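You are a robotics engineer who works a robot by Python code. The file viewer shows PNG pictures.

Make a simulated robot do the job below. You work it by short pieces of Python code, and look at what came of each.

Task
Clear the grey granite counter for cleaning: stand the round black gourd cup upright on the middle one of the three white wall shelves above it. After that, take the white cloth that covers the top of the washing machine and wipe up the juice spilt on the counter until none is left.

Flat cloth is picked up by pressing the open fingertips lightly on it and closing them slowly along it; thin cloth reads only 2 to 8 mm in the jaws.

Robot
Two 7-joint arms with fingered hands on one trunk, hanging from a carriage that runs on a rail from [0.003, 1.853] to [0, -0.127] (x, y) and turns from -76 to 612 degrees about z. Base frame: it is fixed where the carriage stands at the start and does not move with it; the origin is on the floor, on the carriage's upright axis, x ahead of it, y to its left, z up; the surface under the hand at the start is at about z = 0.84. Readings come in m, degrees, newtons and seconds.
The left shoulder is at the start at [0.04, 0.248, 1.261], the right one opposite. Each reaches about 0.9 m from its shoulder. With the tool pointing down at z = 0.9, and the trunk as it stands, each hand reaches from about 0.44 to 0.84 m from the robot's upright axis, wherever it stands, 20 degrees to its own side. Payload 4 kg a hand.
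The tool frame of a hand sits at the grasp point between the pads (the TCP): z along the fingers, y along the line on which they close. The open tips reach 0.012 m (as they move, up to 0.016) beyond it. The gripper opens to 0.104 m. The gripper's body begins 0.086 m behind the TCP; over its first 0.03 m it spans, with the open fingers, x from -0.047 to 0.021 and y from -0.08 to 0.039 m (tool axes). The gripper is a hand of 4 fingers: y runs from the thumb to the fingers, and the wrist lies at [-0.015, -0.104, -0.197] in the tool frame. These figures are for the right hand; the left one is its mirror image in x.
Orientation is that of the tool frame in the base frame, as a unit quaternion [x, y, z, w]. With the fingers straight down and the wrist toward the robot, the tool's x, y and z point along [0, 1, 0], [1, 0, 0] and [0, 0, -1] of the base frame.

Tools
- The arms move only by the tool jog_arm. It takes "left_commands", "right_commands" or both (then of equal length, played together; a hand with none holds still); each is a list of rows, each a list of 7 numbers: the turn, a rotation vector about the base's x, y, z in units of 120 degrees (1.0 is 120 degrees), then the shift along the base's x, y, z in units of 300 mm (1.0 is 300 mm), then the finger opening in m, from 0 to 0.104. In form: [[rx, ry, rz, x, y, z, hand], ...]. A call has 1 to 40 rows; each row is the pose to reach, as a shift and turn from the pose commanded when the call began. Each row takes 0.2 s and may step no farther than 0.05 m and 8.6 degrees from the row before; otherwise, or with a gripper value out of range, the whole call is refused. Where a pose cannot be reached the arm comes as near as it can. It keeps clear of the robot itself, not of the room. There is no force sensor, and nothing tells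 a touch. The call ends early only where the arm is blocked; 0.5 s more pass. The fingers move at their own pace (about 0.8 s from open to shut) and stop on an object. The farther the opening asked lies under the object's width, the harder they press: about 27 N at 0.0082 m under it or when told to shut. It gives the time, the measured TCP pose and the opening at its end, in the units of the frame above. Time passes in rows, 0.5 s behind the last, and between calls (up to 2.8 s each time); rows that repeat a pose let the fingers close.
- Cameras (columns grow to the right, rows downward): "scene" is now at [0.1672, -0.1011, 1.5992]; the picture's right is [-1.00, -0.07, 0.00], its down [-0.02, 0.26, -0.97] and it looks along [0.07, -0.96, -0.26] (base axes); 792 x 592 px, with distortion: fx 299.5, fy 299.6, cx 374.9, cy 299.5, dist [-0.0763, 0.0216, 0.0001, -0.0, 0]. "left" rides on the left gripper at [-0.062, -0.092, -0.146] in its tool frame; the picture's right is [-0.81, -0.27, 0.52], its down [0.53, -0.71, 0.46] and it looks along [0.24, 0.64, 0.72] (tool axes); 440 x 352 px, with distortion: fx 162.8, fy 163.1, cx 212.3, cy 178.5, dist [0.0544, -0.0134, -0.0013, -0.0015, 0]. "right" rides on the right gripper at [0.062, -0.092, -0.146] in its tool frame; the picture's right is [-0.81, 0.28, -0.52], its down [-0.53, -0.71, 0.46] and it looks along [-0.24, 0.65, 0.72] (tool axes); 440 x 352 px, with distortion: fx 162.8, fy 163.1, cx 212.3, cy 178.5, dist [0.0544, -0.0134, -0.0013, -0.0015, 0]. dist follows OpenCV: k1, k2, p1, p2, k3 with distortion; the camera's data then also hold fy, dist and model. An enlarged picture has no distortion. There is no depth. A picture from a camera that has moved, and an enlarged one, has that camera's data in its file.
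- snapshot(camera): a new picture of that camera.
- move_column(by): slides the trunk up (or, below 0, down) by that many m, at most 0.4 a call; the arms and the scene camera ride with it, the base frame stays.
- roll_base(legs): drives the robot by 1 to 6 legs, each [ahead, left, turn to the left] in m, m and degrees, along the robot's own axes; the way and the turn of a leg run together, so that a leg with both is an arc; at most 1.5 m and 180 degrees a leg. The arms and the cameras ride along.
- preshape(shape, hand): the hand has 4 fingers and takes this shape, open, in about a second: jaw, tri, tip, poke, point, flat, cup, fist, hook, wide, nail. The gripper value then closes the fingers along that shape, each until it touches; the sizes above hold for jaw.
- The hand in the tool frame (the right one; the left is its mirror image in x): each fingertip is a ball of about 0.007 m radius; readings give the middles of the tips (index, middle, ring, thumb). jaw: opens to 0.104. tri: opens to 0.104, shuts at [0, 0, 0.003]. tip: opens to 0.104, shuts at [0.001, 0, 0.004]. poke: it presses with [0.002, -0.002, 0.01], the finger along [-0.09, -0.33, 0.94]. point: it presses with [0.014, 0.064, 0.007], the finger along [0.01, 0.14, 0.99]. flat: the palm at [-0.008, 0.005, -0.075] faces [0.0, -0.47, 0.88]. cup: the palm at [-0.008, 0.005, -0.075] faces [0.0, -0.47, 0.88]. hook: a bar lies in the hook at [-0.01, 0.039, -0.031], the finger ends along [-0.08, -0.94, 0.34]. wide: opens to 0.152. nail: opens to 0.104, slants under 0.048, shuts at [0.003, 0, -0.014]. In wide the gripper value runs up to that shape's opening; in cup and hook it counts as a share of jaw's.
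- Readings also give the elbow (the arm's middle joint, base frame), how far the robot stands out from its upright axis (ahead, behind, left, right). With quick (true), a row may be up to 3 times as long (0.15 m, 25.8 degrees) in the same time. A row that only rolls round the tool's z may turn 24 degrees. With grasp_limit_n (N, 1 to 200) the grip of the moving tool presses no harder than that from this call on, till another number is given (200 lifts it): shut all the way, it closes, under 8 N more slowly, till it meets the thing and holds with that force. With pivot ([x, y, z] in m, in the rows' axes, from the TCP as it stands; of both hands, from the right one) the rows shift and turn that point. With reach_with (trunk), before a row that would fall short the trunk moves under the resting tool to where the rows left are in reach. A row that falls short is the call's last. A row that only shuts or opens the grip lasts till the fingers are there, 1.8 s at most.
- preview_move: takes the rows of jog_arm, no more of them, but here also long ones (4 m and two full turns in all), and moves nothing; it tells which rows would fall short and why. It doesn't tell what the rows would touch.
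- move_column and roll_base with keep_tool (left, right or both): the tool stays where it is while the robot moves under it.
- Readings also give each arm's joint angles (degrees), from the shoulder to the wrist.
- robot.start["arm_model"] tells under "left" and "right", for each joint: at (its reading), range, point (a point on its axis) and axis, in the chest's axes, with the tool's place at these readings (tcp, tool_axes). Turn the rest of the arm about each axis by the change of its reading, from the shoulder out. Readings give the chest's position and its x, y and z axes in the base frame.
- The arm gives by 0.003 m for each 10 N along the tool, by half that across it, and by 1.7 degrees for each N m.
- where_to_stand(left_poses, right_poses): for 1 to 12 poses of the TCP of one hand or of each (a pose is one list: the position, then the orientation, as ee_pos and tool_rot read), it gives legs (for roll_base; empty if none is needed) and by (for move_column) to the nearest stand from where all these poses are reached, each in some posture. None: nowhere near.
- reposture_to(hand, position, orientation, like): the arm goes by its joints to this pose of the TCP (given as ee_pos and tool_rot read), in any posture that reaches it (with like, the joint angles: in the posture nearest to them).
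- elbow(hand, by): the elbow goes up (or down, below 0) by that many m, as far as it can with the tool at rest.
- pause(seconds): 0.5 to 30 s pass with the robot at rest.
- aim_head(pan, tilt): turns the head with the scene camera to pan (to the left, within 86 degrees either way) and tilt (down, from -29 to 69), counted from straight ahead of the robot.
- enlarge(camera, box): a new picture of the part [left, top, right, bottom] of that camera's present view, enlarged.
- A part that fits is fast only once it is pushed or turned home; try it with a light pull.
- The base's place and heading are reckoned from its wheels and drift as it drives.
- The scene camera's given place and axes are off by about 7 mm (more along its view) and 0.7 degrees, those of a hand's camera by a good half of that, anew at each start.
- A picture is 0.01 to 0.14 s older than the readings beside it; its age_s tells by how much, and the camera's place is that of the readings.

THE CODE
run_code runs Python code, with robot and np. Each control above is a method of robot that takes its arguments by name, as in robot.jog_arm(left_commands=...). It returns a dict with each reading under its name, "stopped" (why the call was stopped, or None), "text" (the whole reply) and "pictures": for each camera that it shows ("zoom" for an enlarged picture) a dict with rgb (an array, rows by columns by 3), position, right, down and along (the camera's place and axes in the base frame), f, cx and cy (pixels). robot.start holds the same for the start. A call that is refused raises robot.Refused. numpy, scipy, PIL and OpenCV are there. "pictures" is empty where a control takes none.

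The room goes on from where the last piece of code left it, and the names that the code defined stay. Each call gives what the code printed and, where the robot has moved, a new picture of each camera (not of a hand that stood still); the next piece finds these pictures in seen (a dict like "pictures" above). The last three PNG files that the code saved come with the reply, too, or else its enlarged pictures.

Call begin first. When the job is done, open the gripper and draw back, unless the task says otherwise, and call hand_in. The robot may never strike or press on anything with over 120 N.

Request:
begin()

```text
The code runs in /workdir/runs/start0.
t: 0.0
left_ee_pos: [0.3125, -0.059, 0.981]
left_tool_rot: [0.707, 0.707, 0.0, 0.0]
left_opening: 0.1039
left_shape: jaw
left_fingertips: [[-0.0059, 0.0575, 0.0031], [0.0103, 0.0591, 0.0034], [0.0285, 0.0602, 0.0003], [0.0008, -0.0594, 0.0019]]
left_joint angles: [2.4, -7.6, -59.4, 129.0, -35.7, -111.2, 38.5]
left_elbow: [0.0703, 0.1775, 0.9439]
right_ee_pos: [0.4059, -0.5065, 0.9815]
right_tool_rot: [0.707, 0.707, -0.001, 0.0]
right_opening: 0.1037
right_shape: jaw
right_fingertips: [[0.0064, 0.0584, 0.0036], [-0.0108, 0.0597, 0.0038], [-0.0285, 0.0595, 0.0005], [0.0001, -0.0597, 0.0016]]
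right_joint angles: [-38.8, 55.6, 42.8, 121.1, 62.8, -65.2, 6.2]
right_elbow: [-0.0447, -0.5277, 1.1169]
trunk travel left (down, up): [-0.383, 0.38]
robot x, y, heading: [-0.0054, 0.0008, -0.0]
stands out: [0.482, 0.11, 0.312, 0.604]
chest position: [0.0002, -0.0002, 1.2602]
chest axes: [[1.0, 0.0, 0.0], [0.0, 1.0, 0.0], [0.0, 0.0, 1.0]]
head pan, tilt: [-85.9, 15.1]
at 0 s; pictures: scene, right, left
```

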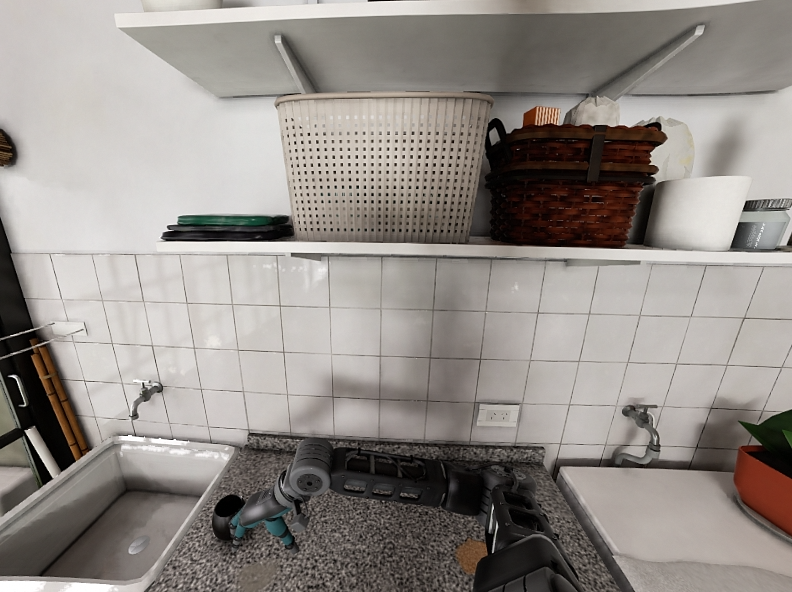

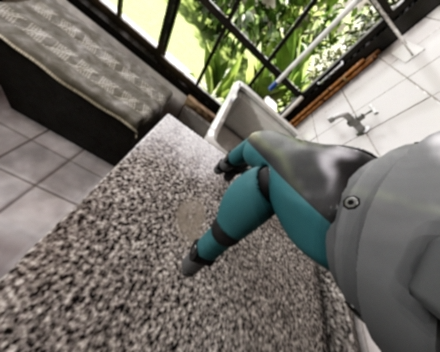

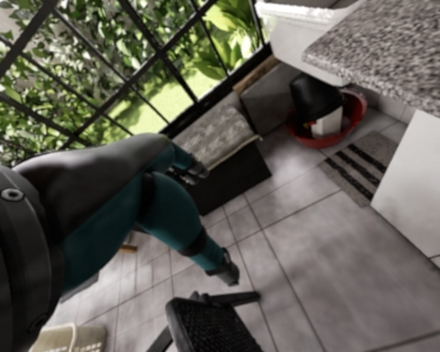

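```python
import json, os
print(os.getcwd())
for k,v in robot.start.items():
    if k not in ('pictures','text'):
        print(k, v)
for k,v in robot.start['pictures'].items():
    print(k, {a:b for a,b in v.items() if a!='rgb'})
print([m for m in dir(robot) if not m.startswith('_')])
```

```text
/workdir/runs/start0
stopped None
t 0.0
left_ee_pos [0.3125, -0.059, 0.981]
left_tool_rot [0.707, 0.707, 0.0, 0.0]
left_opening 0.1039
left_shape jaw
left_fingertips [[-0.0059, 0.0575, 0.0031], [0.0103, 0.0591, 0.0034], [0.0285, 0.0602, 0.0003], [0.0008, -0.0594, 0.0019]]
left_joint angles [2.4, -7.6, -59.4, 129.0, -35.7, -111.2, 38.5]
left_elbow [0.0703, 0.1775, 0.9439]
right_ee_pos [0.4059, -0.5065, 0.9815]
right_tool_rot [0.707, 0.707, -0.001, 0.0]
right_opening 0.1037
right_shape jaw
right_fingertips [[0.0064, 0.0584, 0.0036], [-0.0108, 0.0597, 0.0038], [-0.0285, 0.0595, 0.0005], [0.0001, -0.0597, 0.0016]]
right_joint angles [-38.8, 55.6, 42.8, 121.1, 62.8, -65.2, 6.2]
right_elbow [-0.0447, -0.5277, 1.1169]
trunk travel left (down, up) [-0.383, 0.38]
robot x, y, heading [-0.0054, 0.0008, -0.0]
stands out [0.482, 0.11, 0.312, 0.604]
chest position [0.0002, -0.0002, 1.2602]
chest axes [[1.0, 0.0, 0.0], [0.0, 1.0, 0.0], [0.0, 0.0, 1.0]]
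head pan, tilt [-85.9, 15.1]
arm_model {'left': {'at': [2.44, -7.55, -59.39, 129.02, -35.66, -111.23, 38.48], 'range': [[-66.0, 170.0], [-23.0, 147.0], [-147.0, 147.0], [2.0, 144.0], [-164.0, 164.0], [-115.0, 115.0], [-172.0, 172.0]], 'point': [[0.04, 0.1765, 0.0], [0.04, 0.2483, 0.0], [0.0441, 0.2355, -0.0964], [0.0692, 0.1794, -0.3172], [0.121, 0.0945, -0.2564], [0.2082, -0.0442, -0.0823], [0.2413, -0.0442, -0.1262]], 'axis': [[0.0, -1.0, 0.0], [0.9991, 0.0, 0.0425], [-0.0421, 0.1314, 0.9904], [-0.8627, -0.5048, 0.0303], [-0.365, 0.5801, -0.7282], [-0.4969, -0.7828, -0.3745], [-0.6018, -0.0002, 0.7987]], 'slides': [False, False, False, False, False, False, False], 'tcp': [0.3127, -0.0592, -0.2795], 'tool_axes': [[-0.0002, 1.0, 0.0001], [1.0, 0.0002, 0.0], [0.0, 0.0001, -1.0]]}, 'right': {'at': [-38.76, 55.62, 42.8, 121.13, 62.77, -65.22, 6.17], 'range': [[-66.0, 170.0], [-23.0, 147.0], [-147.0, 147.0], [2.0, 144.0], [-164.0, 164.0], [-115.0, 115.0], [-172.0, 172.0]], 'point': [[0.04, -0.1765, 0.0], [0.04, -0.2483, 0.0], [0.0056, -0.3286, -0.0428], [-0.0463, -0.5279, -0.1436], [0.0685, -0.5446, -0.132], [0.3011, -0.5212, -0.0821], [0.3342, -0.5212, -0.126]], 'axis': [[0.0, -1.0, 0.0], [-0.7798, 0.0, 0.626], [-0.3535, -0.8253, -0.4404], [-0.1507, -0.4144, 0.8975], [0.973, 0.0982, 0.2087], [0.0864, -0.9941, 0.0652], [0.6021, -0.0001, -0.7984]], 'slides': [False, False, False, False, False, False, False], 'tcp': [0.4056, -0.5062, -0.2793], 'tool_axes': [[-0.0006, 1.0, -0.0006], [1.0, 0.0006, 0.0004], [0.0004, -0.0006, -1.0]]}}
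scene {'position': array([ 0.1672, -0.1011,  1.5992]), 'right': array([-0.9975, -0.0707,  0.    ]), 'down': array([-0.0184,  0.259 , -0.9657]), 'along': array([ 0.0683, -0.9633, -0.2597]), 'f': 299.5, 'cx': 374.9, 'cy': 299.5, 'fy': 299.6, 'dist': array([-0.0763,  0.0216,  0.0001, -0.    ,  0.    ]), 'model': 'radial', 'age_s': 0.031}
right {'position': array([ 0.3134, -0.4425,  1.1282]), 'right': array([ 0.2749, -0.8097,  0.5184]), 'down': array([-0.7128, -0.5335, -0.4553]), 'along': array([ 0.6453, -0.2443, -0.7238]), 'f': 162.8, 'cx': 212.3, 'cy': 178.5, 'fy': 163.1, 'dist': array([ 0.0544, -0.0134, -0.0013, -0.0015,  0.    ]), 'model': 'radial', 'age_s': 0.03}
left {'position': array([ 0.2205, -0.1222,  1.1275]), 'right': array([-0.274 , -0.8102, -0.5182]), 'down': array([-0.7133,  0.5326, -0.4556]), 'along': array([ 0.6451,  0.2448, -0.7239]), 'f': 162.8, 'cx': 212.3, 'cy': 178.5, 'fy': 163.1, 'dist': array([ 0.0544, -0.0134, -0.0013, -0.0015,  0.    ]), 'model': 'radial', 'age_s': 0.036}
['Refused', 'start']
at 0 s; pictures: none, as the robot has not moved
```

```python
import cv2, pickle
from PIL import Image
from scipy.spatial.transform import Rotation as R
np.set_printoptions(precision=4, suppress=True)
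P={}
def save(pic,name,scale=1):
    P[name]=pic
    im=Image.fromarray(np.asarray(pic['rgb']).astype(np.uint8))
    if scale!=1: im=im.resize((int(im.width*scale),int(im.height*scale)),Image.LANCZOS)
    im.save(name+'.png')
def ray(pic,u,v):
    f=pic['f']; fy=pic.get('fy',f)
    if 'dist' in pic and pic['dist'] is not None:
        K=np.array([[f,0,pic['cx']],[0,fy,pic['cy']],[0,0,1.]])
        p=cv2.undistortPointsIter(np.array([[[u,v]]],float),K,np.array(pic['dist'],float),None,None,(cv2.TERM_CRITERIA_COUNT|cv2.TERM_CRITERIA_EPS,100,1e-9))[0,0]
    else:
        p=[(u-pic['cx'])/f,(v-pic['cy'])/fy]
    d=np.array(pic['along'])+p[0]*np.array(pic['right'])+p[1]*np.array(pic['down'])
    return np.array(pic['position']),d/np.linalg.norm(d)
def hit(pic,u,v,val,ax=2):
    o,d=ray(pic,u,v); return o+d*(val-o[ax])/d[ax]
def proj(pic,X):
    X=np.atleast_2d(np.array(X,float))-pic['position']
    c=np.stack([X@pic['right'],X@pic['down'],X@pic['along']],1)
    x=c[:,0]/c[:,2];y=c[:,1]/c[:,2]
    if 'dist' in pic and pic['dist'] is not None:
        k1,k2,p1,p2,k3=pic['dist']; r2=x*x+y*y; rad=1+k1*r2+k2*r2**2+k3*r2**3
        x,y=x*rad+2*p1*x*y+p2*(r2+2*x*x), y*rad+p1*(r2+2*y*y)+2*p2*x*y
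    return np.stack([pic['cx']+pic['f']*x,pic['cy']+pic.get('fy',pic['f'])*y],1)
def tri(*obs):
    A=np.zeros((3,3));b=np.zeros(3);rs=[]
    for pic,u,v in obs:
        o,d=ray(pic,u,v);M=np.eye(3)-np.outer(d,d);A+=M;b+=M@o;rs.append((o,M))
    X=np.linalg.solve(A,b)
    return X,[round(float(np.linalg.norm(M@(X-o))),4) for o,M in rs]
for k,v in robot.start['pictures'].items(): P['s_'+k]=v
r=robot.aim_head(pan=-85.9,tilt=50); print(r['text']); print(r['pictures'].keys())
save(robot.snapshot(camera='scene')['pictures']['scene'],'a_down')
r=robot.aim_head(pan=-85.9,tilt=-25)
save(robot.snapshot(camera='scene')['pictures']['scene'],'a_up')
r=robot.aim_head(pan=0,tilt=25)
save(robot.snapshot(camera='scene')['pictures']['scene'],'a_ahead')
r=robot.aim_head(pan=85,tilt=25)
```

```text
t: 1.4
left_ee_pos: [0.3125, -0.059, 0.981]
left_tool_rot: [0.707, 0.707, 0.0, 0.0]
left_opening: 0.1039
left_shape: jaw
left_fingertips: [[-0.0059, 0.0575, 0.0031], [0.0103, 0.0591, 0.0034], [0.0285, 0.0602, 0.0003], [0.0008, -0.0594, 0.0019]]
left_joint angles: [2.4, -7.6, -59.4, 129.0, -35.7, -111.2, 38.5]
left_elbow: [0.0703, 0.1775, 0.9439]
right_ee_pos: [0.4059, -0.5065, 0.9815]
right_tool_rot: [0.707, 0.707, -0.001, 0.0]
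right_opening: 0.1037
right_shape: jaw
right_fingertips: [[0.0064, 0.0584, 0.0036], [-0.0108, 0.0597, 0.0038], [-0.0285, 0.0595, 0.0005], [0.0001, -0.0597, 0.0016]]
right_joint angles: [-38.8, 55.6, 42.8, 121.1, 62.8, -65.2, 6.2]
right_elbow: [-0.0447, -0.5277, 1.1169]
trunk travel left (down, up): [-0.383, 0.38]
robot x, y, heading: [-0.0054, 0.0008, -0.0]
stands out: [0.482, 0.11, 0.312, 0.604]
chest position: [0.0002, -0.0002, 1.2602]
chest axes: [[1.0, 0.0, 0.0], [0.0, 1.0, 0.0], [0.0, 0.0, 1.0]]
head pan, tilt: [-85.9, 49.9]
dict_keys([])
at 7 s; pictures: scene, a_down.png, a_up.png, a_ahead.png
```

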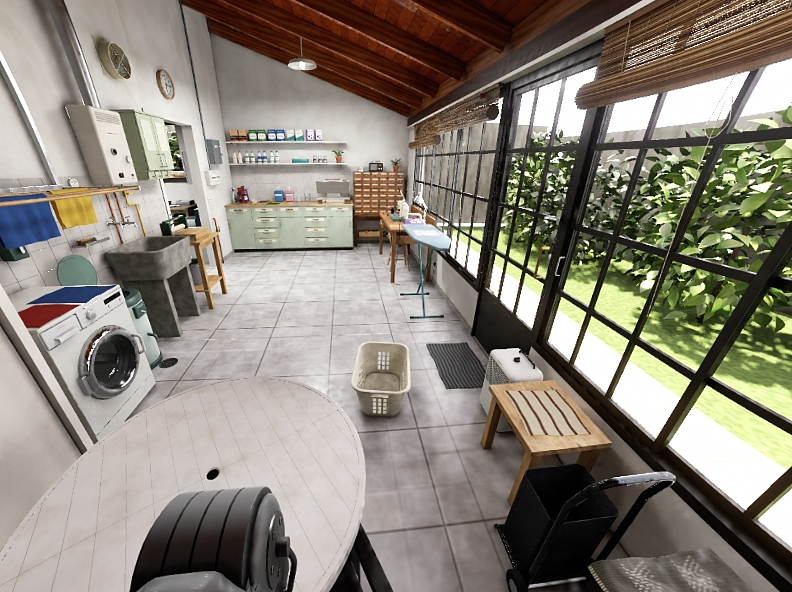

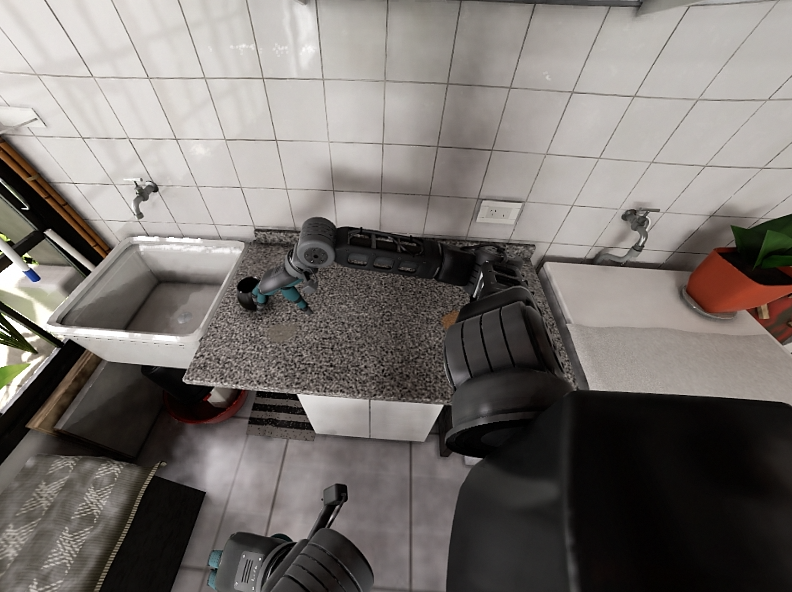

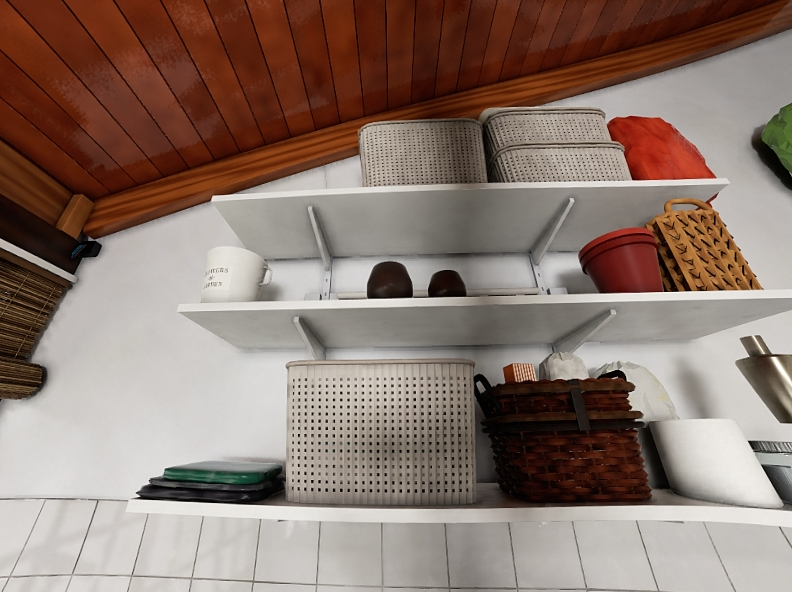

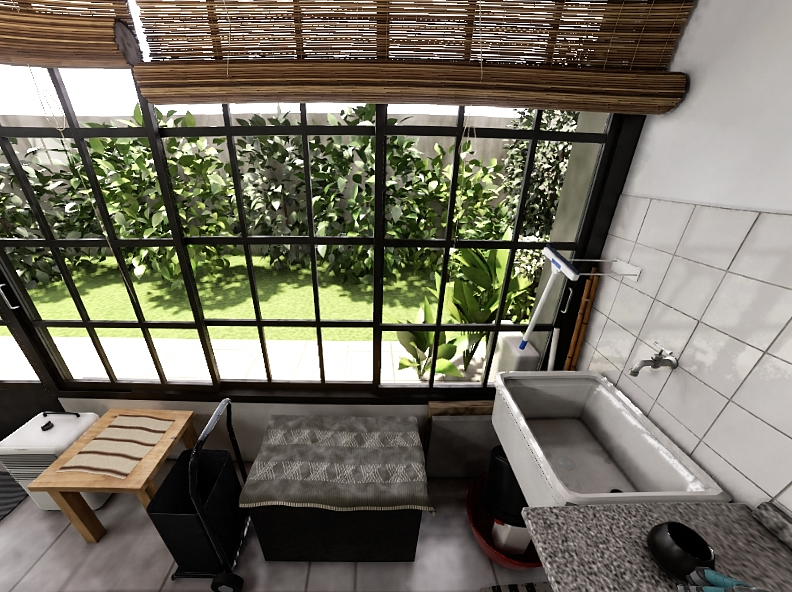

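```python
p=P['a_down']
for n,(u,v) in dict(cFL=(183,376),cF=(440,400),cBL=(253,243),cBR=(530,258),cup=(250,305),patch=(281,333),juice=(450,320)).items():
    print(n,hit(p,u,v,0.84))
r=robot.aim_head(pan=-60,tilt=45)
s=robot.snapshot(camera='scene')['pictures']['scene']; save(s,'b_down')
print({a:b for a,b in s.items() if a!='rgb'})
uv=proj(s,[[0.55,-0.58,0.88]])[0];print(uv)
z=robot.enlarge(camera='scene',box=[int(uv[0]-80),int(uv[1]-60),int(uv[0]+80),int(uv[1]+100)])['pictures']['zoom']; save(z,'b_cup'); print(z['rgb'].shape,{a:b for a,b in z.items() if a!='rgb'})
```

```text
cFL [ 0.6851 -0.3775  0.84  ]
cF [ 0.0287 -0.3664  0.84  ]
cBL [ 0.6773 -0.9118  0.84  ]
cBR [-0.328  -0.9019  0.84  ]
cup [ 0.5864 -0.6221  0.84  ]
patch [ 0.4629 -0.5291  0.84  ]
juice [-0.0159 -0.6087  0.84  ]
{'position': array([ 0.2036, -0.0754,  1.5488]), 'right': array([-0.866, -0.5  ,  0.   ]), 'down': array([-0.3536,  0.6125, -0.7069]), 'along': array([ 0.3534, -0.6122, -0.7073]), 'f': 299.5, 'cx': 374.9, 'cy': 299.5, 'fy': 299.6, 'dist': array([-0.0763,  0.0216,  0.0001, -0.    ,  0.    ]), 'model': 'radial', 'age_s': 0.05}
[359.1148 313.1506]
(588, 792, 3) {'position': array([ 0.2036, -0.0754,  1.5488]), 'right': array([-0.866, -0.5  ,  0.   ]), 'down': array([-0.3536,  0.6125, -0.7069]), 'along': array([ 0.3534, -0.6122, -0.7073]), 'f': 1083.4, 'cx': 455.1, 'cy': 169.7, 'age_s': 0.05}
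at 10 s; pictures: scene, b_down.png, b_cup.png
```

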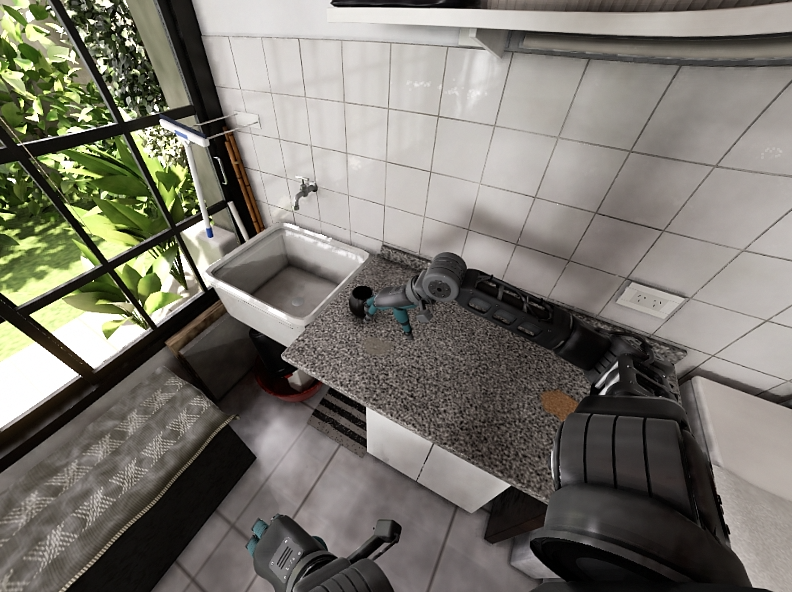

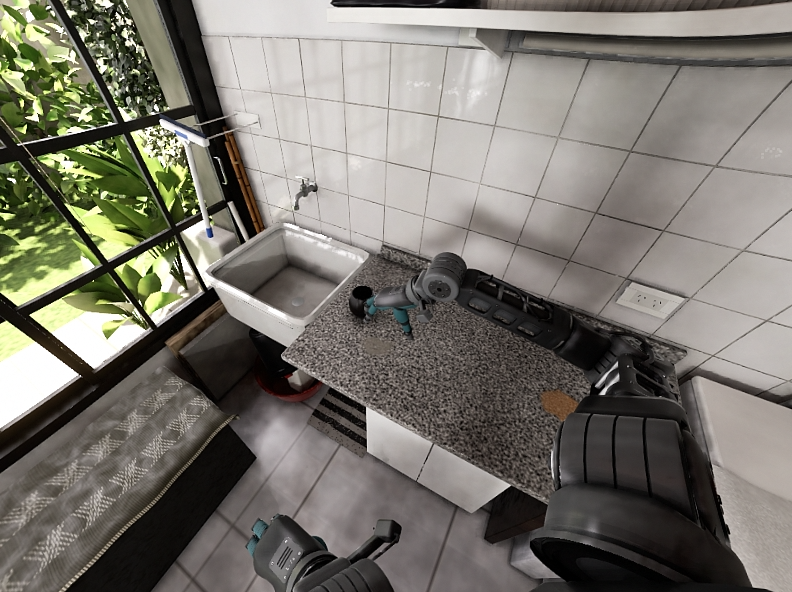

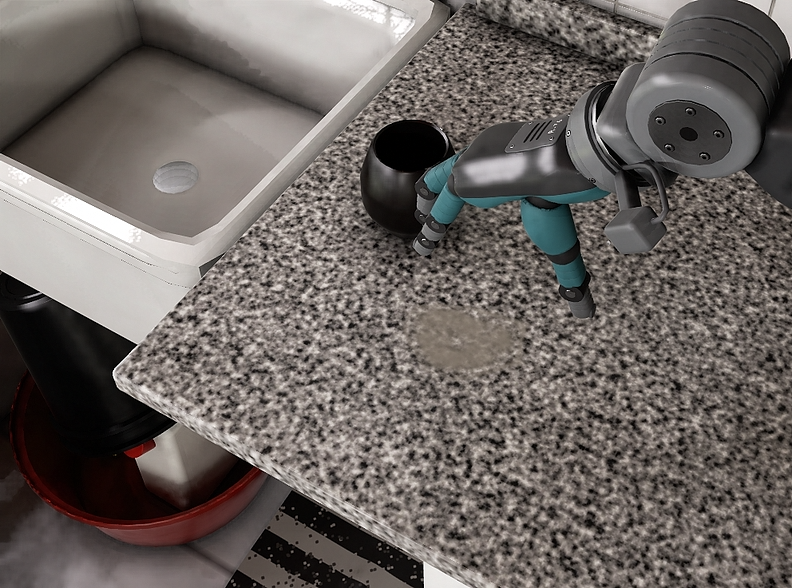

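```python
def st(r):
    for k in ['stopped','t','left_ee_pos','left_tool_rot','left_opening','left_joint angles','left_elbow','right_ee_pos','right_tool_rot','right_opening','right_joint angles','right_elbow','robot x, y, heading','chest position','trunk travel left (down, up)','stands out']:
        if k in r: print(k,':',r[k])
    global last; last=r
r=robot.move_column(by=0.1)
r=robot.roll_base(legs=[[0,0.3,0]]); st(r)
r=robot.move_column(by=0.28); st(r)
r=robot.aim_head(pan=-85.9,tilt=5)
save(robot.snapshot(camera='scene')['pictures']['scene'],'c_shelf')
r=robot.aim_head(pan=-85.9,tilt=45)
save(robot.snapshot(camera='scene')['pictures']['scene'],'c_down')
```

```text
stopped : None
t : 14.0
left_ee_pos : [0.3136, 0.2397, 1.082]
left_tool_rot : [0.707, 0.707, 0.0, 0.0]
left_opening : 0.1039
left_joint angles : [2.5, -7.6, -59.4, 129.0, -35.7, -111.3, 38.5]
left_elbow : [0.069, 0.4794, 1.0412]
right_ee_pos : [0.4055, -0.2057, 1.0805]
right_tool_rot : [0.707, 0.707, -0.001, 0.0]
right_opening : 0.1037
right_joint angles : [-38.8, 55.7, 42.8, 121.1, 62.8, -65.2, 6.2]
right_elbow : [-0.0457, -0.2249, 1.2165]
robot x, y, heading : [0.0033, 0.2978, -0.1]
chest position : [0.0007, 0.3013, 1.3599]
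trunk travel left (down, up) : [-0.482, 0.281]
stands out : [0.482, 0.109, 0.312, 0.604]
stopped : None
t : 18.0
left_ee_pos : [0.3134, 0.2415, 1.3593]
left_tool_rot : [0.707, 0.707, 0.0, 0.0]
left_opening : 0.1039
left_joint angles : [2.6, -7.7, -59.4, 129.1, -35.7, -111.5, 38.4]
left_elbow : [0.0702, 0.482, 1.3195]
right_ee_pos : [0.4067, -0.2065, 1.3597]
right_tool_rot : [0.707, 0.707, -0.001, 0.0]
right_opening : 0.1037
right_joint angles : [-38.7, 55.8, 42.9, 121.0, 62.9, -65.3, 6.2]
right_elbow : [-0.0474, -0.2264, 1.4944]
robot x, y, heading : [-0.0016, 0.2992, -0.1]
chest position : [-0.001, 0.3007, 1.639]
trunk travel left (down, up) : [-0.762, 0.001]
stands out : [0.482, 0.109, 0.312, 0.605]
at 21 s; pictures: scene, right, left, c_shelf.png, c_down.png
```

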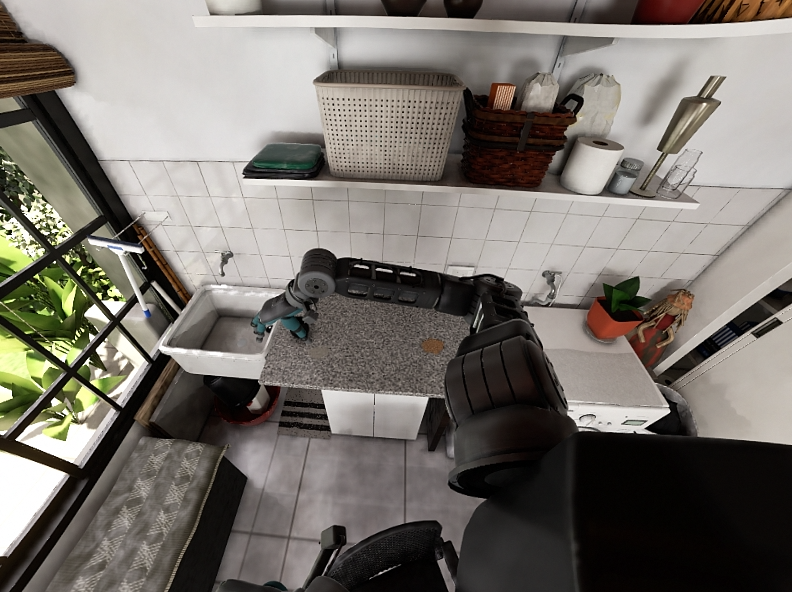

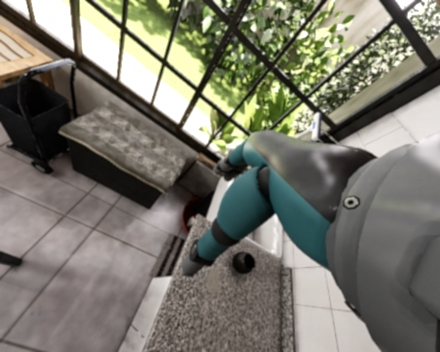

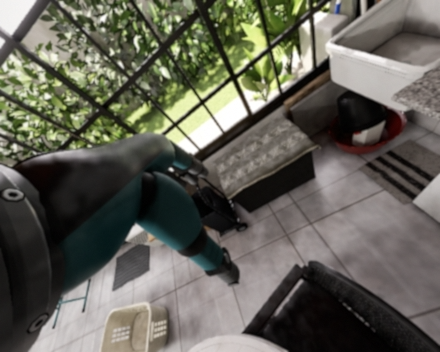

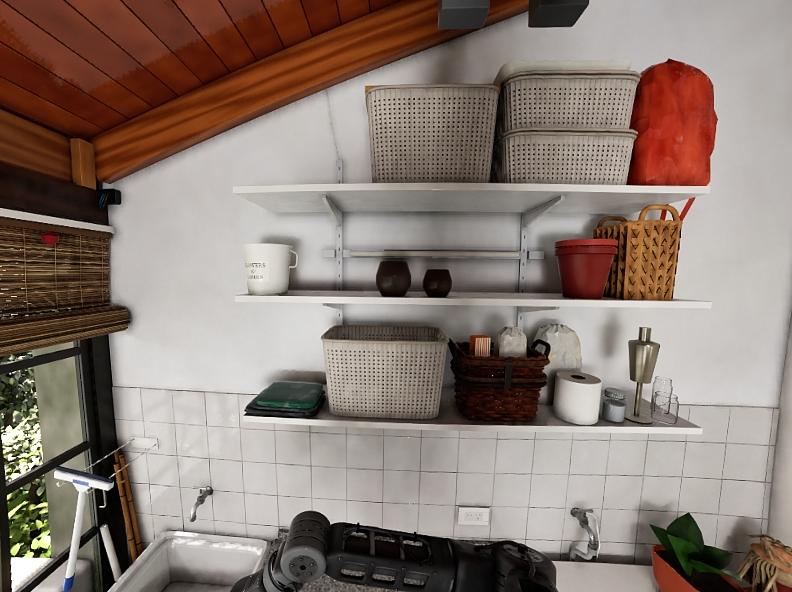

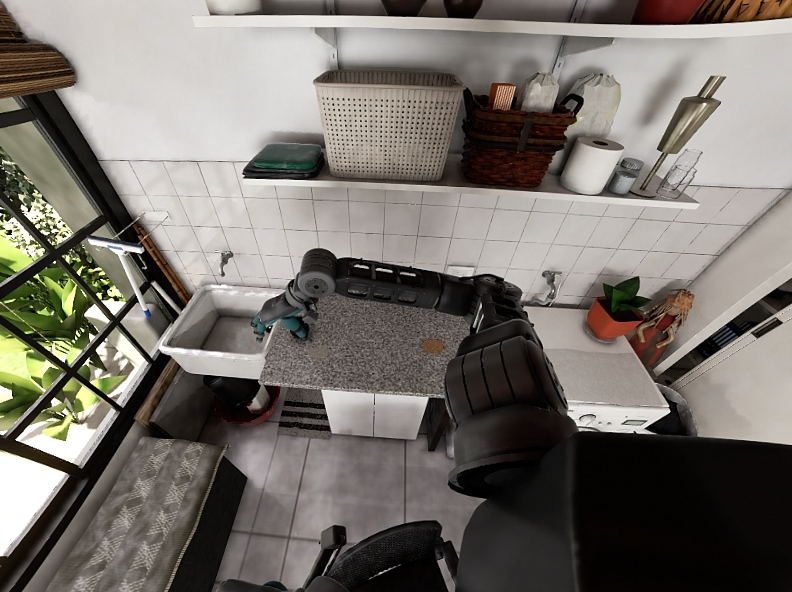

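```python
a=P['a_up'];c=P['c_shelf'];d=P['c_down'];ad=P['a_down'];s0=P['s_scene']
print(c['position'])
print('mid shelf L front top',tri((a,179,305),(c,235,296)))
print('top shelf L front',tri((a,212,197),(c,233,187)))
print('top shelf R front',tri((a,728,179),(c,710,186)))
print('low shelf L front',tri((a,128,501),(c,244,417),(s0,158,243)))
print('gourd1 top',tri((a,390,262),(c,393,261)))
print('gourd2 top',tri((a,446,270),(c,437,269)))
print('mug handle',tri((a,271,275),(c,297,259)))
print('red pot rim left',tri((a,579,253),(c,555,243)))
print('bracket top-shelf L front',tri((a,310,207),(c,325,197)))
print('bracket top-shelf R front',tri((a,572,199),(c,561,197)))
print('counter FL',tri((ad,183,376),(d,259,381),(P['b_down'],281,356)))
print('juice',tri((d,433,346),(P['b_down'],559,404)))
print('patch',tri((d,319,353),(P['b_down'],377,346),(ad,281,333)))
print('outlet',tri((c,473,516),(P['b_down'],650,299),(ad,499,212),(s0,498,415)))
r=robot.aim_head(pan=-85.9,tilt=5)
z=robot.enlarge(camera='scene',box=[220,170,470,340])['pictures']['zoom']; save(z,'c_shL')
z=robot.enlarge(camera='scene',box=[400,170,650,340])['pictures']['zoom']; save(z,'c_shR')
```

```text
[0.1673 0.201  1.9946]
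mid shelf L front top (array([ 0.6456, -0.6399,  1.9293]), [0.0003, 0.0003])
top shelf L front (array([ 0.6428, -0.6372,  2.2459]), [0.0015, 0.0015])
top shelf R front (array([-0.6831, -0.6464,  2.2361]), [0.0002, 0.0002])
low shelf L front (array([ 0.6306, -0.6343,  1.5572]), [0.0028, 0.003, 0.0058])
gourd1 top (array([ 0.1755, -0.6586,  2.03  ]), [0.0031, 0.0031])
gourd2 top (array([ 0.0505, -0.6638,  2.0072]), [0.0028, 0.0028])
mug handle (array([ 0.4765, -0.7138,  2.0403]), [0.0012, 0.0012])
red pot rim left (array([-0.316 , -0.7391,  2.0898]), [0.0004, 0.0004])
bracket top-shelf L front (array([ 0.3775, -0.6682,  2.2162]), [0.0013, 0.0013])
bracket top-shelf R front (array([-0.2973, -0.6732,  2.2118]), [0.0017, 0.0017])
counter FL (array([ 0.6853, -0.3711,  0.8342]), [0.0083, 0.0019, 0.0095])
juice (array([-0.0312, -0.5874,  0.8556]), [0.0009, 0.0009])
patch (array([ 0.4725, -0.5468,  0.8101]), [0.0018, 0.0044, 0.0029])
outlet (array([-0.1515, -0.8882,  1.0307]), [0.0077, 0.005, 0.0051, 0.0024])
at 22 s; pictures: scene, c_shL.png, c_shR.png
```

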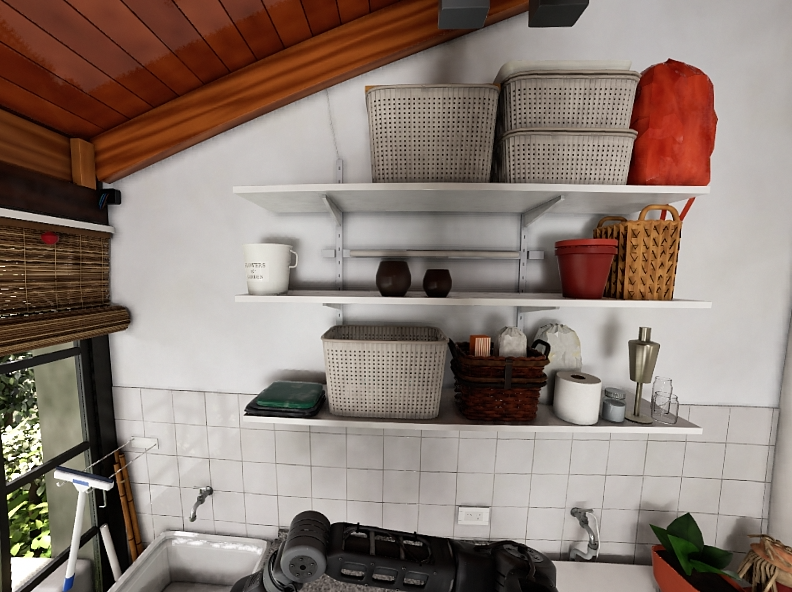

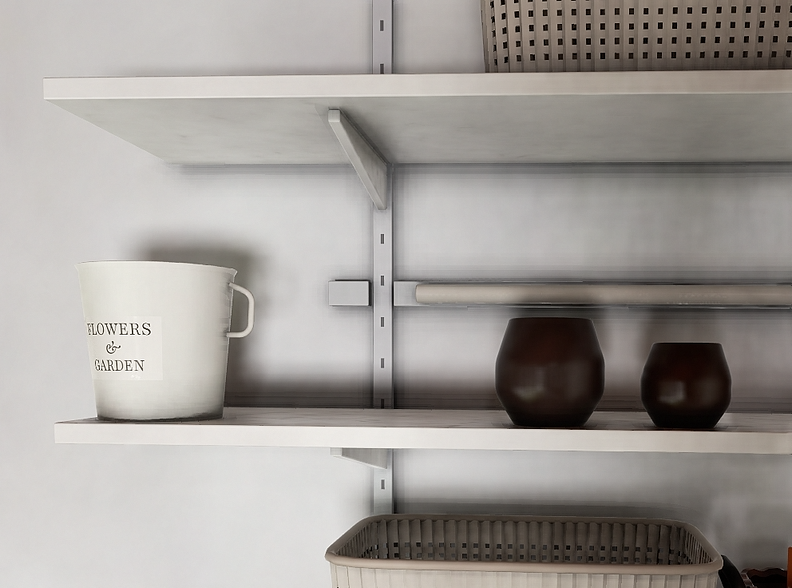

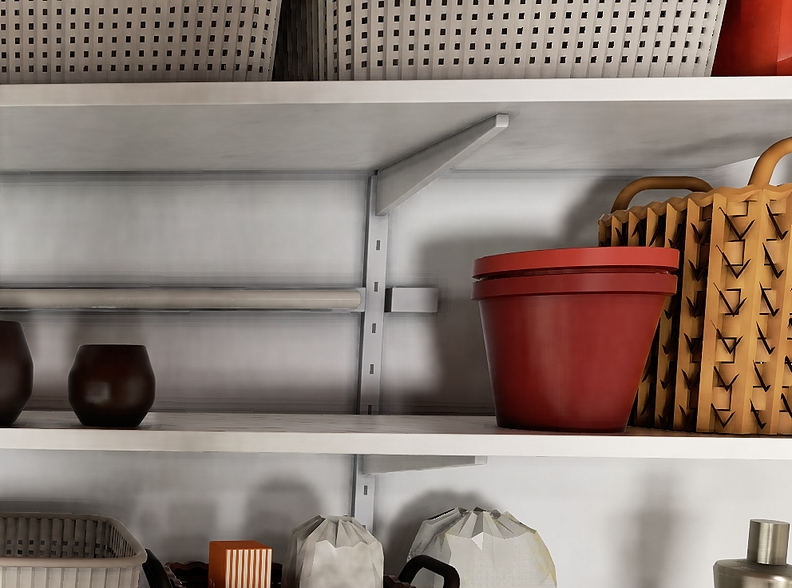

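```python
r=robot.aim_head(pan=80,tilt=25)
r=robot.roll_base(legs=[[0,0,90]]); st(r)
save(robot.snapshot(camera='scene')['pictures']['scene'],'d_west')
```

```text
stopped : None
t : 29.3
left_ee_pos : [0.0741, 0.6087, 1.3616]
left_tool_rot : [0.023, 1.0, 0.001, 0.001]
left_opening : 0.1039
left_joint angles : [2.7, -7.8, -59.4, 129.1, -35.7, -111.6, 38.3]
left_elbow : [-0.1751, 0.383, 1.319]
right_ee_pos : [0.5252, 0.6816, 1.3616]
right_tool_rot : [0.024, 1.0, 0.0, 0.001]
right_opening : 0.1037
right_joint angles : [-38.7, 55.9, 42.9, 121.1, 62.9, -65.4, 6.3]
right_elbow : [0.526, 0.228, 1.4943]
robot x, y, heading : [-0.0025, 0.2973, 87.4]
chest position : [-0.001, 0.3003, 1.6391]
trunk travel left (down, up) : [-0.76, 0.003]
stands out : [0.482, 0.109, 0.312, 0.605]
at 29 s; pictures: scene, right, left, d_west.png
```

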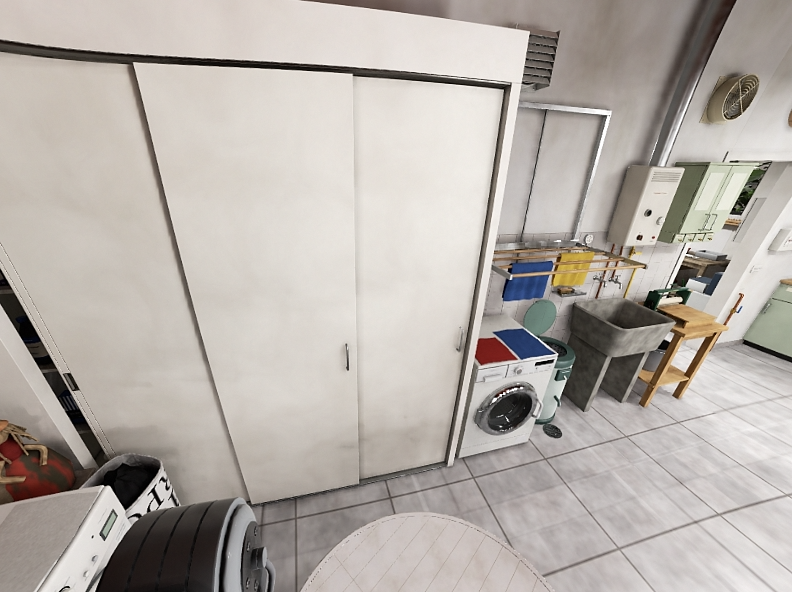

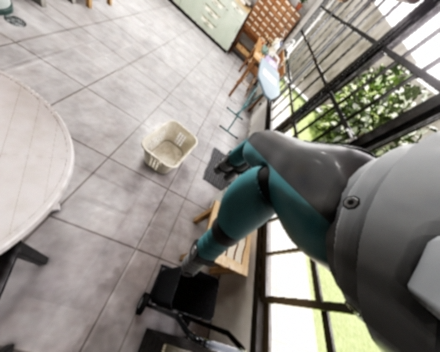

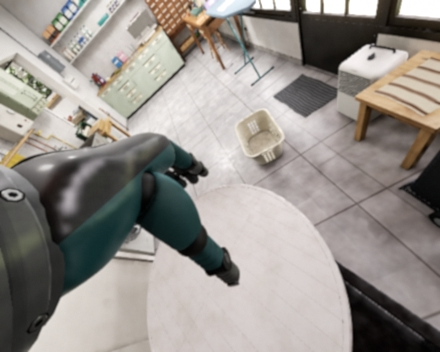

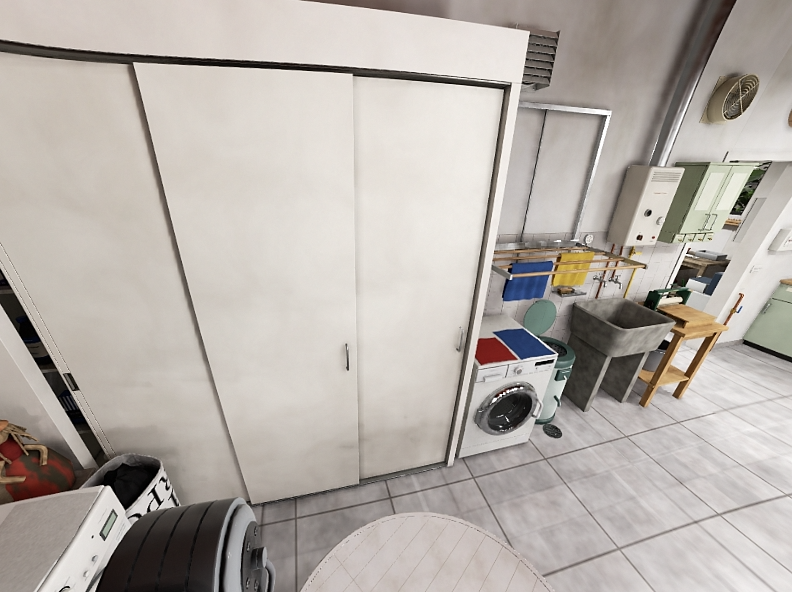

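```python
r=robot.aim_head(pan=0,tilt=45)
r=robot.roll_base(legs=[[0,0,90],[0,0,92]]); st(r)
save(robot.snapshot(camera='scene')['pictures']['scene'],'e_down')
r=robot.aim_head(pan=0,tilt=5)
save(robot.snapshot(camera='scene')['pictures']['scene'],'e_shelf')
```

```text
stopped : None
t : 39.1
left_ee_pos : [-0.1533, 0.0211, 1.3605]
left_tool_rot : [0.988, -0.157, 0.0, 0.0]
left_opening : 0.1039
left_joint angles : [2.7, -7.8, -59.4, 129.1, -35.7, -111.6, 38.3]
left_elbow : [0.1489, 0.1785, 1.3197]
right_ee_pos : [-0.6077, 0.0722, 1.361]
right_tool_rot : [0.988, -0.156, 0.0, 0.0]
right_opening : 0.1037
right_joint angles : [-38.7, 55.8, 42.9, 121.1, 63.0, -65.4, 6.2]
right_elbow : [-0.4883, 0.5084, 1.4947]
robot x, y, heading : [-0.0037, 0.3002, -108.2]
chest position : [-0.001, 0.3003, 1.6391]
trunk travel left (down, up) : [-0.76, 0.003]
stands out : [0.482, 0.109, 0.312, 0.605]
at 41 s; pictures: scene, right, left, e_down.png, e_shelf.png
```

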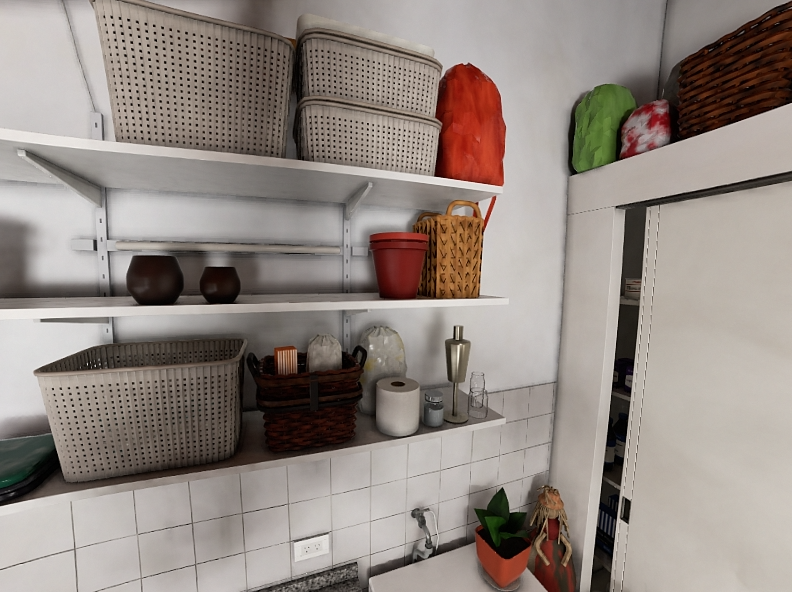

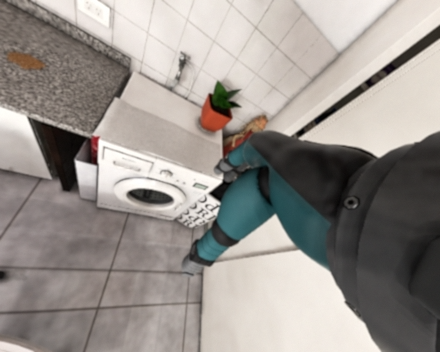

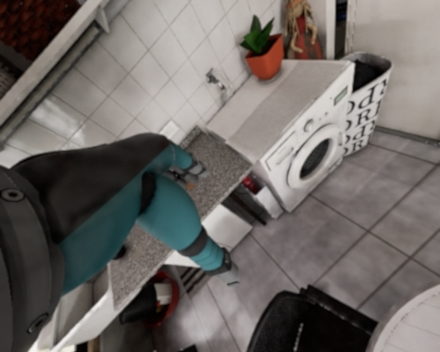

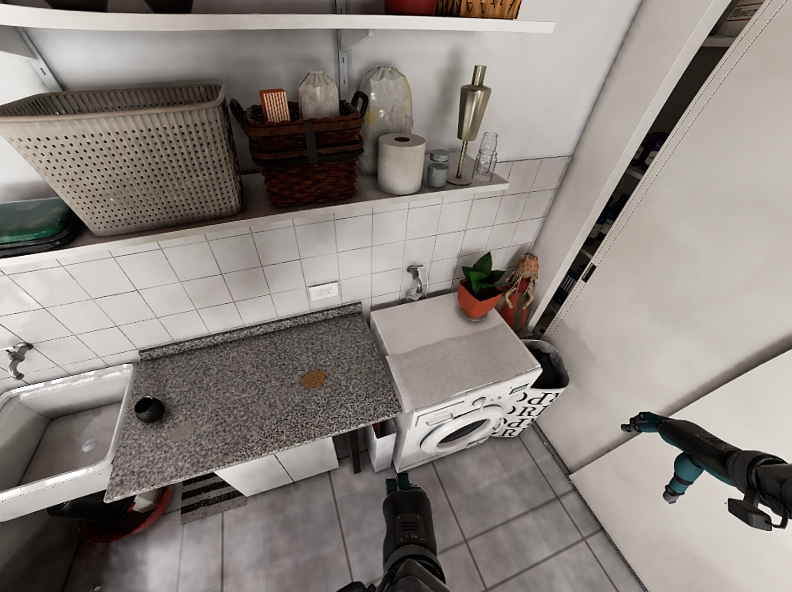

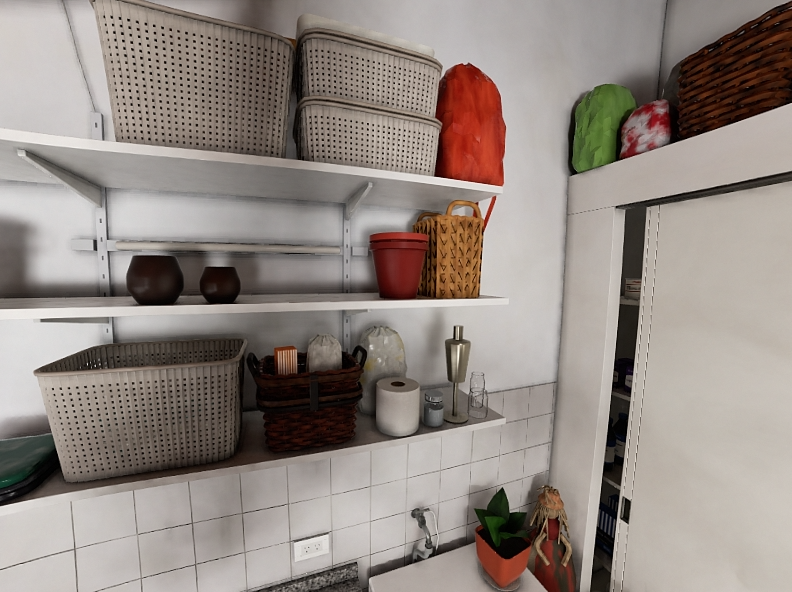

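```python
print(last['text'][:400])
e=P['e_shelf'];ed=P['e_down']
print(e['position'])
print(proj(e,[[-0.6831,-0.6464,2.2361],[0.1755,-0.6586,2.03],[-0.1515,-0.8882,1.0307],[0.3775,-0.6682,2.2162]]))
print('seen: (503,187) (154,256) (311,547) (22,151)')
print(proj(ed,[[0.6853,-0.3711,0.8342],[-0.0312,-0.5874,0.8556]]))
r=robot.roll_base(legs=[[0,0,18]]); print(r['text'])
save(robot.snapshot(camera='scene')['pictures']['scene'],'f_shelf')
r=robot.aim_head(pan=0,tilt=45)
save(robot.snapshot(camera='scene')['pictures']['scene'],'f_down')
```

```text
t: 39.1
left_ee_pos: [-0.1533, 0.0211, 1.3605]
left_tool_rot: [0.988, -0.157, 0.0, 0.0]
left_opening: 0.1039
left_shape: jaw
left_fingertips: [[-0.0059, 0.0575, 0.0031], [0.0103, 0.0591, 0.0034], [0.0285, 0.0602, 0.0003], [0.0008, -0.0594, 0.0019]]
left_joint angles: [2.7, -7.8, -59.4, 129.1, -35.7, -111.6, 38.3]
left_elbow: [0.1489, 0.1785, 1.3197]
right_ee_pos: [-0.6077, 0.0722, 1.361]
right_too
[-0.0805  0.0531  1.9947]
[[500.9226 188.5441]
 [149.7019 257.4651]
 [310.8706 551.6936]
 [ 23.0509 156.6482]]
seen: (503,187) (154,256) (311,547) (22,151)
[[106.9105 501.273 ]
 [313.504  382.0786]]
t: 41.8
left_ee_pos: [-0.1533, 0.0211, 1.3605]
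left_tool_rot: [0.988, -0.157, 0.0, 0.0]
left_opening: 0.1039
left_shape: jaw
left_fingertips: [[-0.0059, 0.0575, 0.0031], [0.0103, 0.0591, 0.0034], [0.0285, 0.0602, 0.0003], [0.0008, -0.0594, 0.0019]]
left_joint angles: [2.7, -7.8, -59.4, 129.1, -35.7, -111.6, 38.3]
left_elbow: [0.1489, 0.1785, 1.3197]
right_ee_pos: [-0.6077, 0.0722, 1.3611]
right_tool_rot: [0.988, -0.156, 0.0, 0.0]
right_opening: 0.1037
right_shape: jaw
right_fingertips: [[0.0064, 0.0584, 0.0036], [-0.0108, 0.0597, 0.0038], [-0.0285, 0.0595, 0.0005], [0.0001, -0.0597, 0.0016]]
right_joint angles: [-38.7, 55.8, 42.9, 121.1, 63.0, -65.4, 6.2]
right_elbow: [-0.4883, 0.5084, 1.4947]
trunk travel left (down, up): [-0.76, 0.003]
robot x, y, heading: [-0.0037, 0.3002, -108.2]
stands out: [0.482, 0.109, 0.312, 0.605]
chest position: [-0.001, 0.3003, 1.6391]
chest axes: [[-0.31, -0.9507, 0.0], [0.9507, -0.31, 0.0], [0.0, 0.0, 1.0]]
head pan, tilt: [0.0, 4.9]
cut short: leg 1
at 43 s; pictures: scene, f_shelf.png, f_down.png
```

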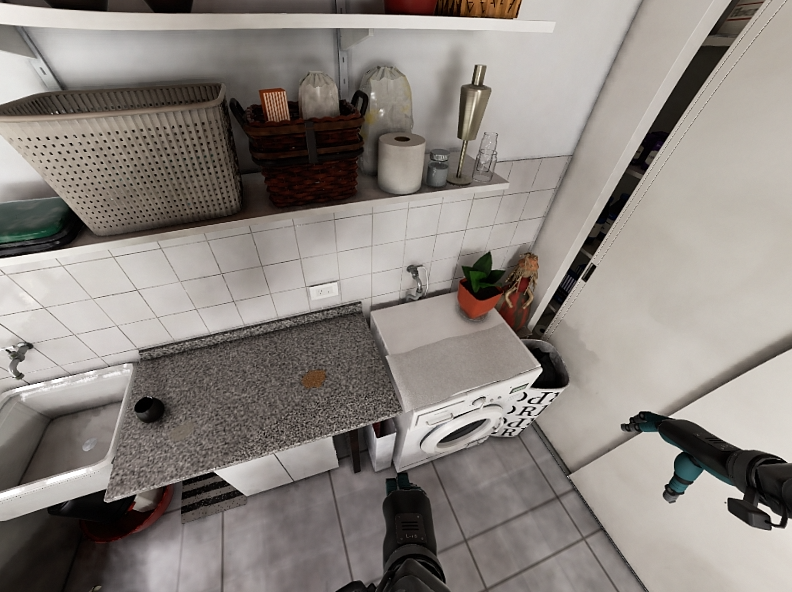

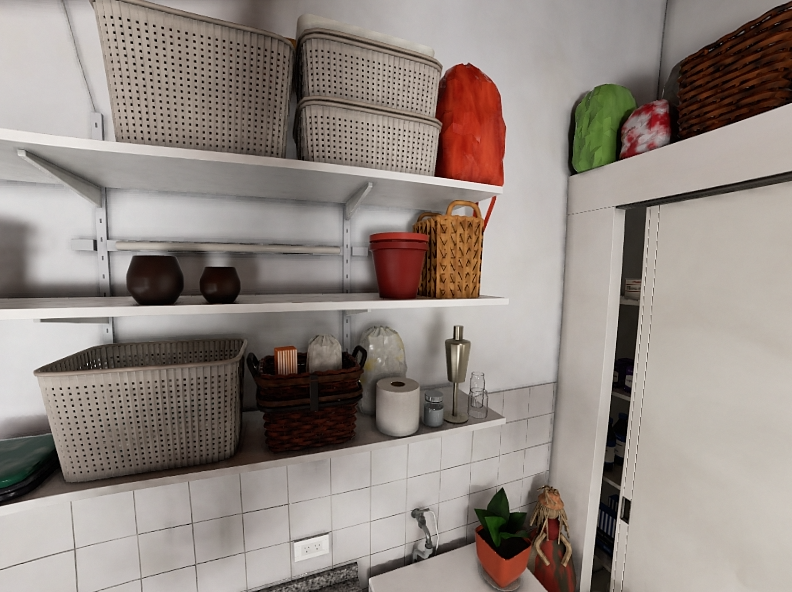

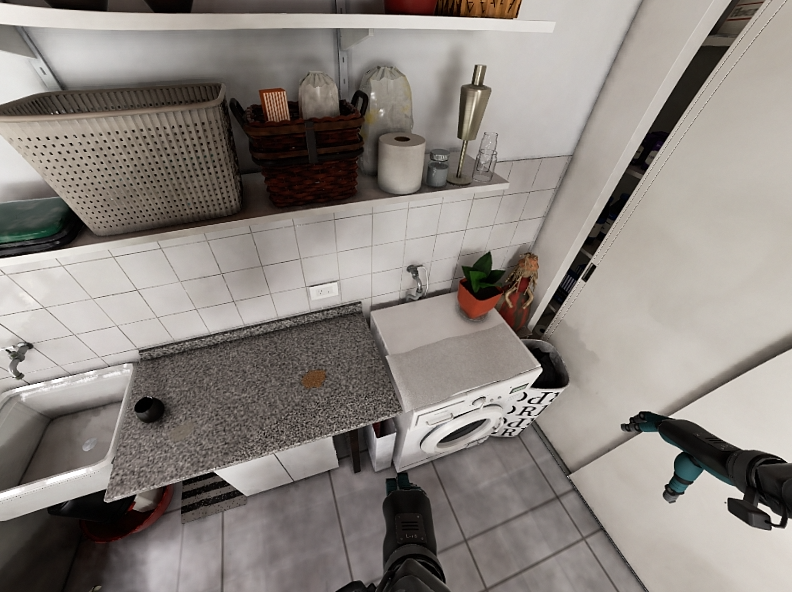

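```python
z=robot.enlarge(camera='scene',box=[360,270,560,430])['pictures']['zoom']; save(z,'f_cloth')
z=robot.enlarge(camera='scene',box=[100,300,400,520])['pictures']['zoom']; save(z,'f_counter')
r=robot.roll_base(legs=[[0,0,-171],[0,0,-171]]); st(r); print(r['text'][-100:])
save(robot.snapshot(camera='scene')['pictures']['scene'],'g_down')
```

```text
stopped : None
t : 57.3
left_ee_pos : [-0.0389, -0.0159, 1.3609]
left_tool_rot : [1.0, 0.03, 0.0, 0.0]
left_opening : 0.1039
left_joint angles : [2.7, -7.8, -59.4, 129.1, -35.7, -111.6, 38.3]
left_elbow : [0.1817, 0.2406, 1.3231]
right_ee_pos : [-0.4811, -0.1359, 1.3615]
right_tool_rot : [1.0, 0.03, 0.0, 0.001]
right_opening : 0.1037
right_joint angles : [-38.7, 55.8, 43.0, 121.1, 63.0, -65.3, 6.2]
right_elbow : [-0.5285, 0.3109, 1.4946]
robot x, y, heading : [-0.0018, 0.3, -86.7]
chest position : [-0.001, 0.3003, 1.6391]
trunk travel left (down, up) : [-0.76, 0.003]
stands out : [0.482, 0.109, 0.312, 0.605]
t axes: [[0.0595, -0.9982, 0.0], [0.9982, 0.0595, 0.0], [0.0, 0.0, 1.0]]
head pan, tilt: [0.0, 45.0]
at 57 s; pictures: scene, right, left, f_cloth.png, f_counter.png, g_down.png
```

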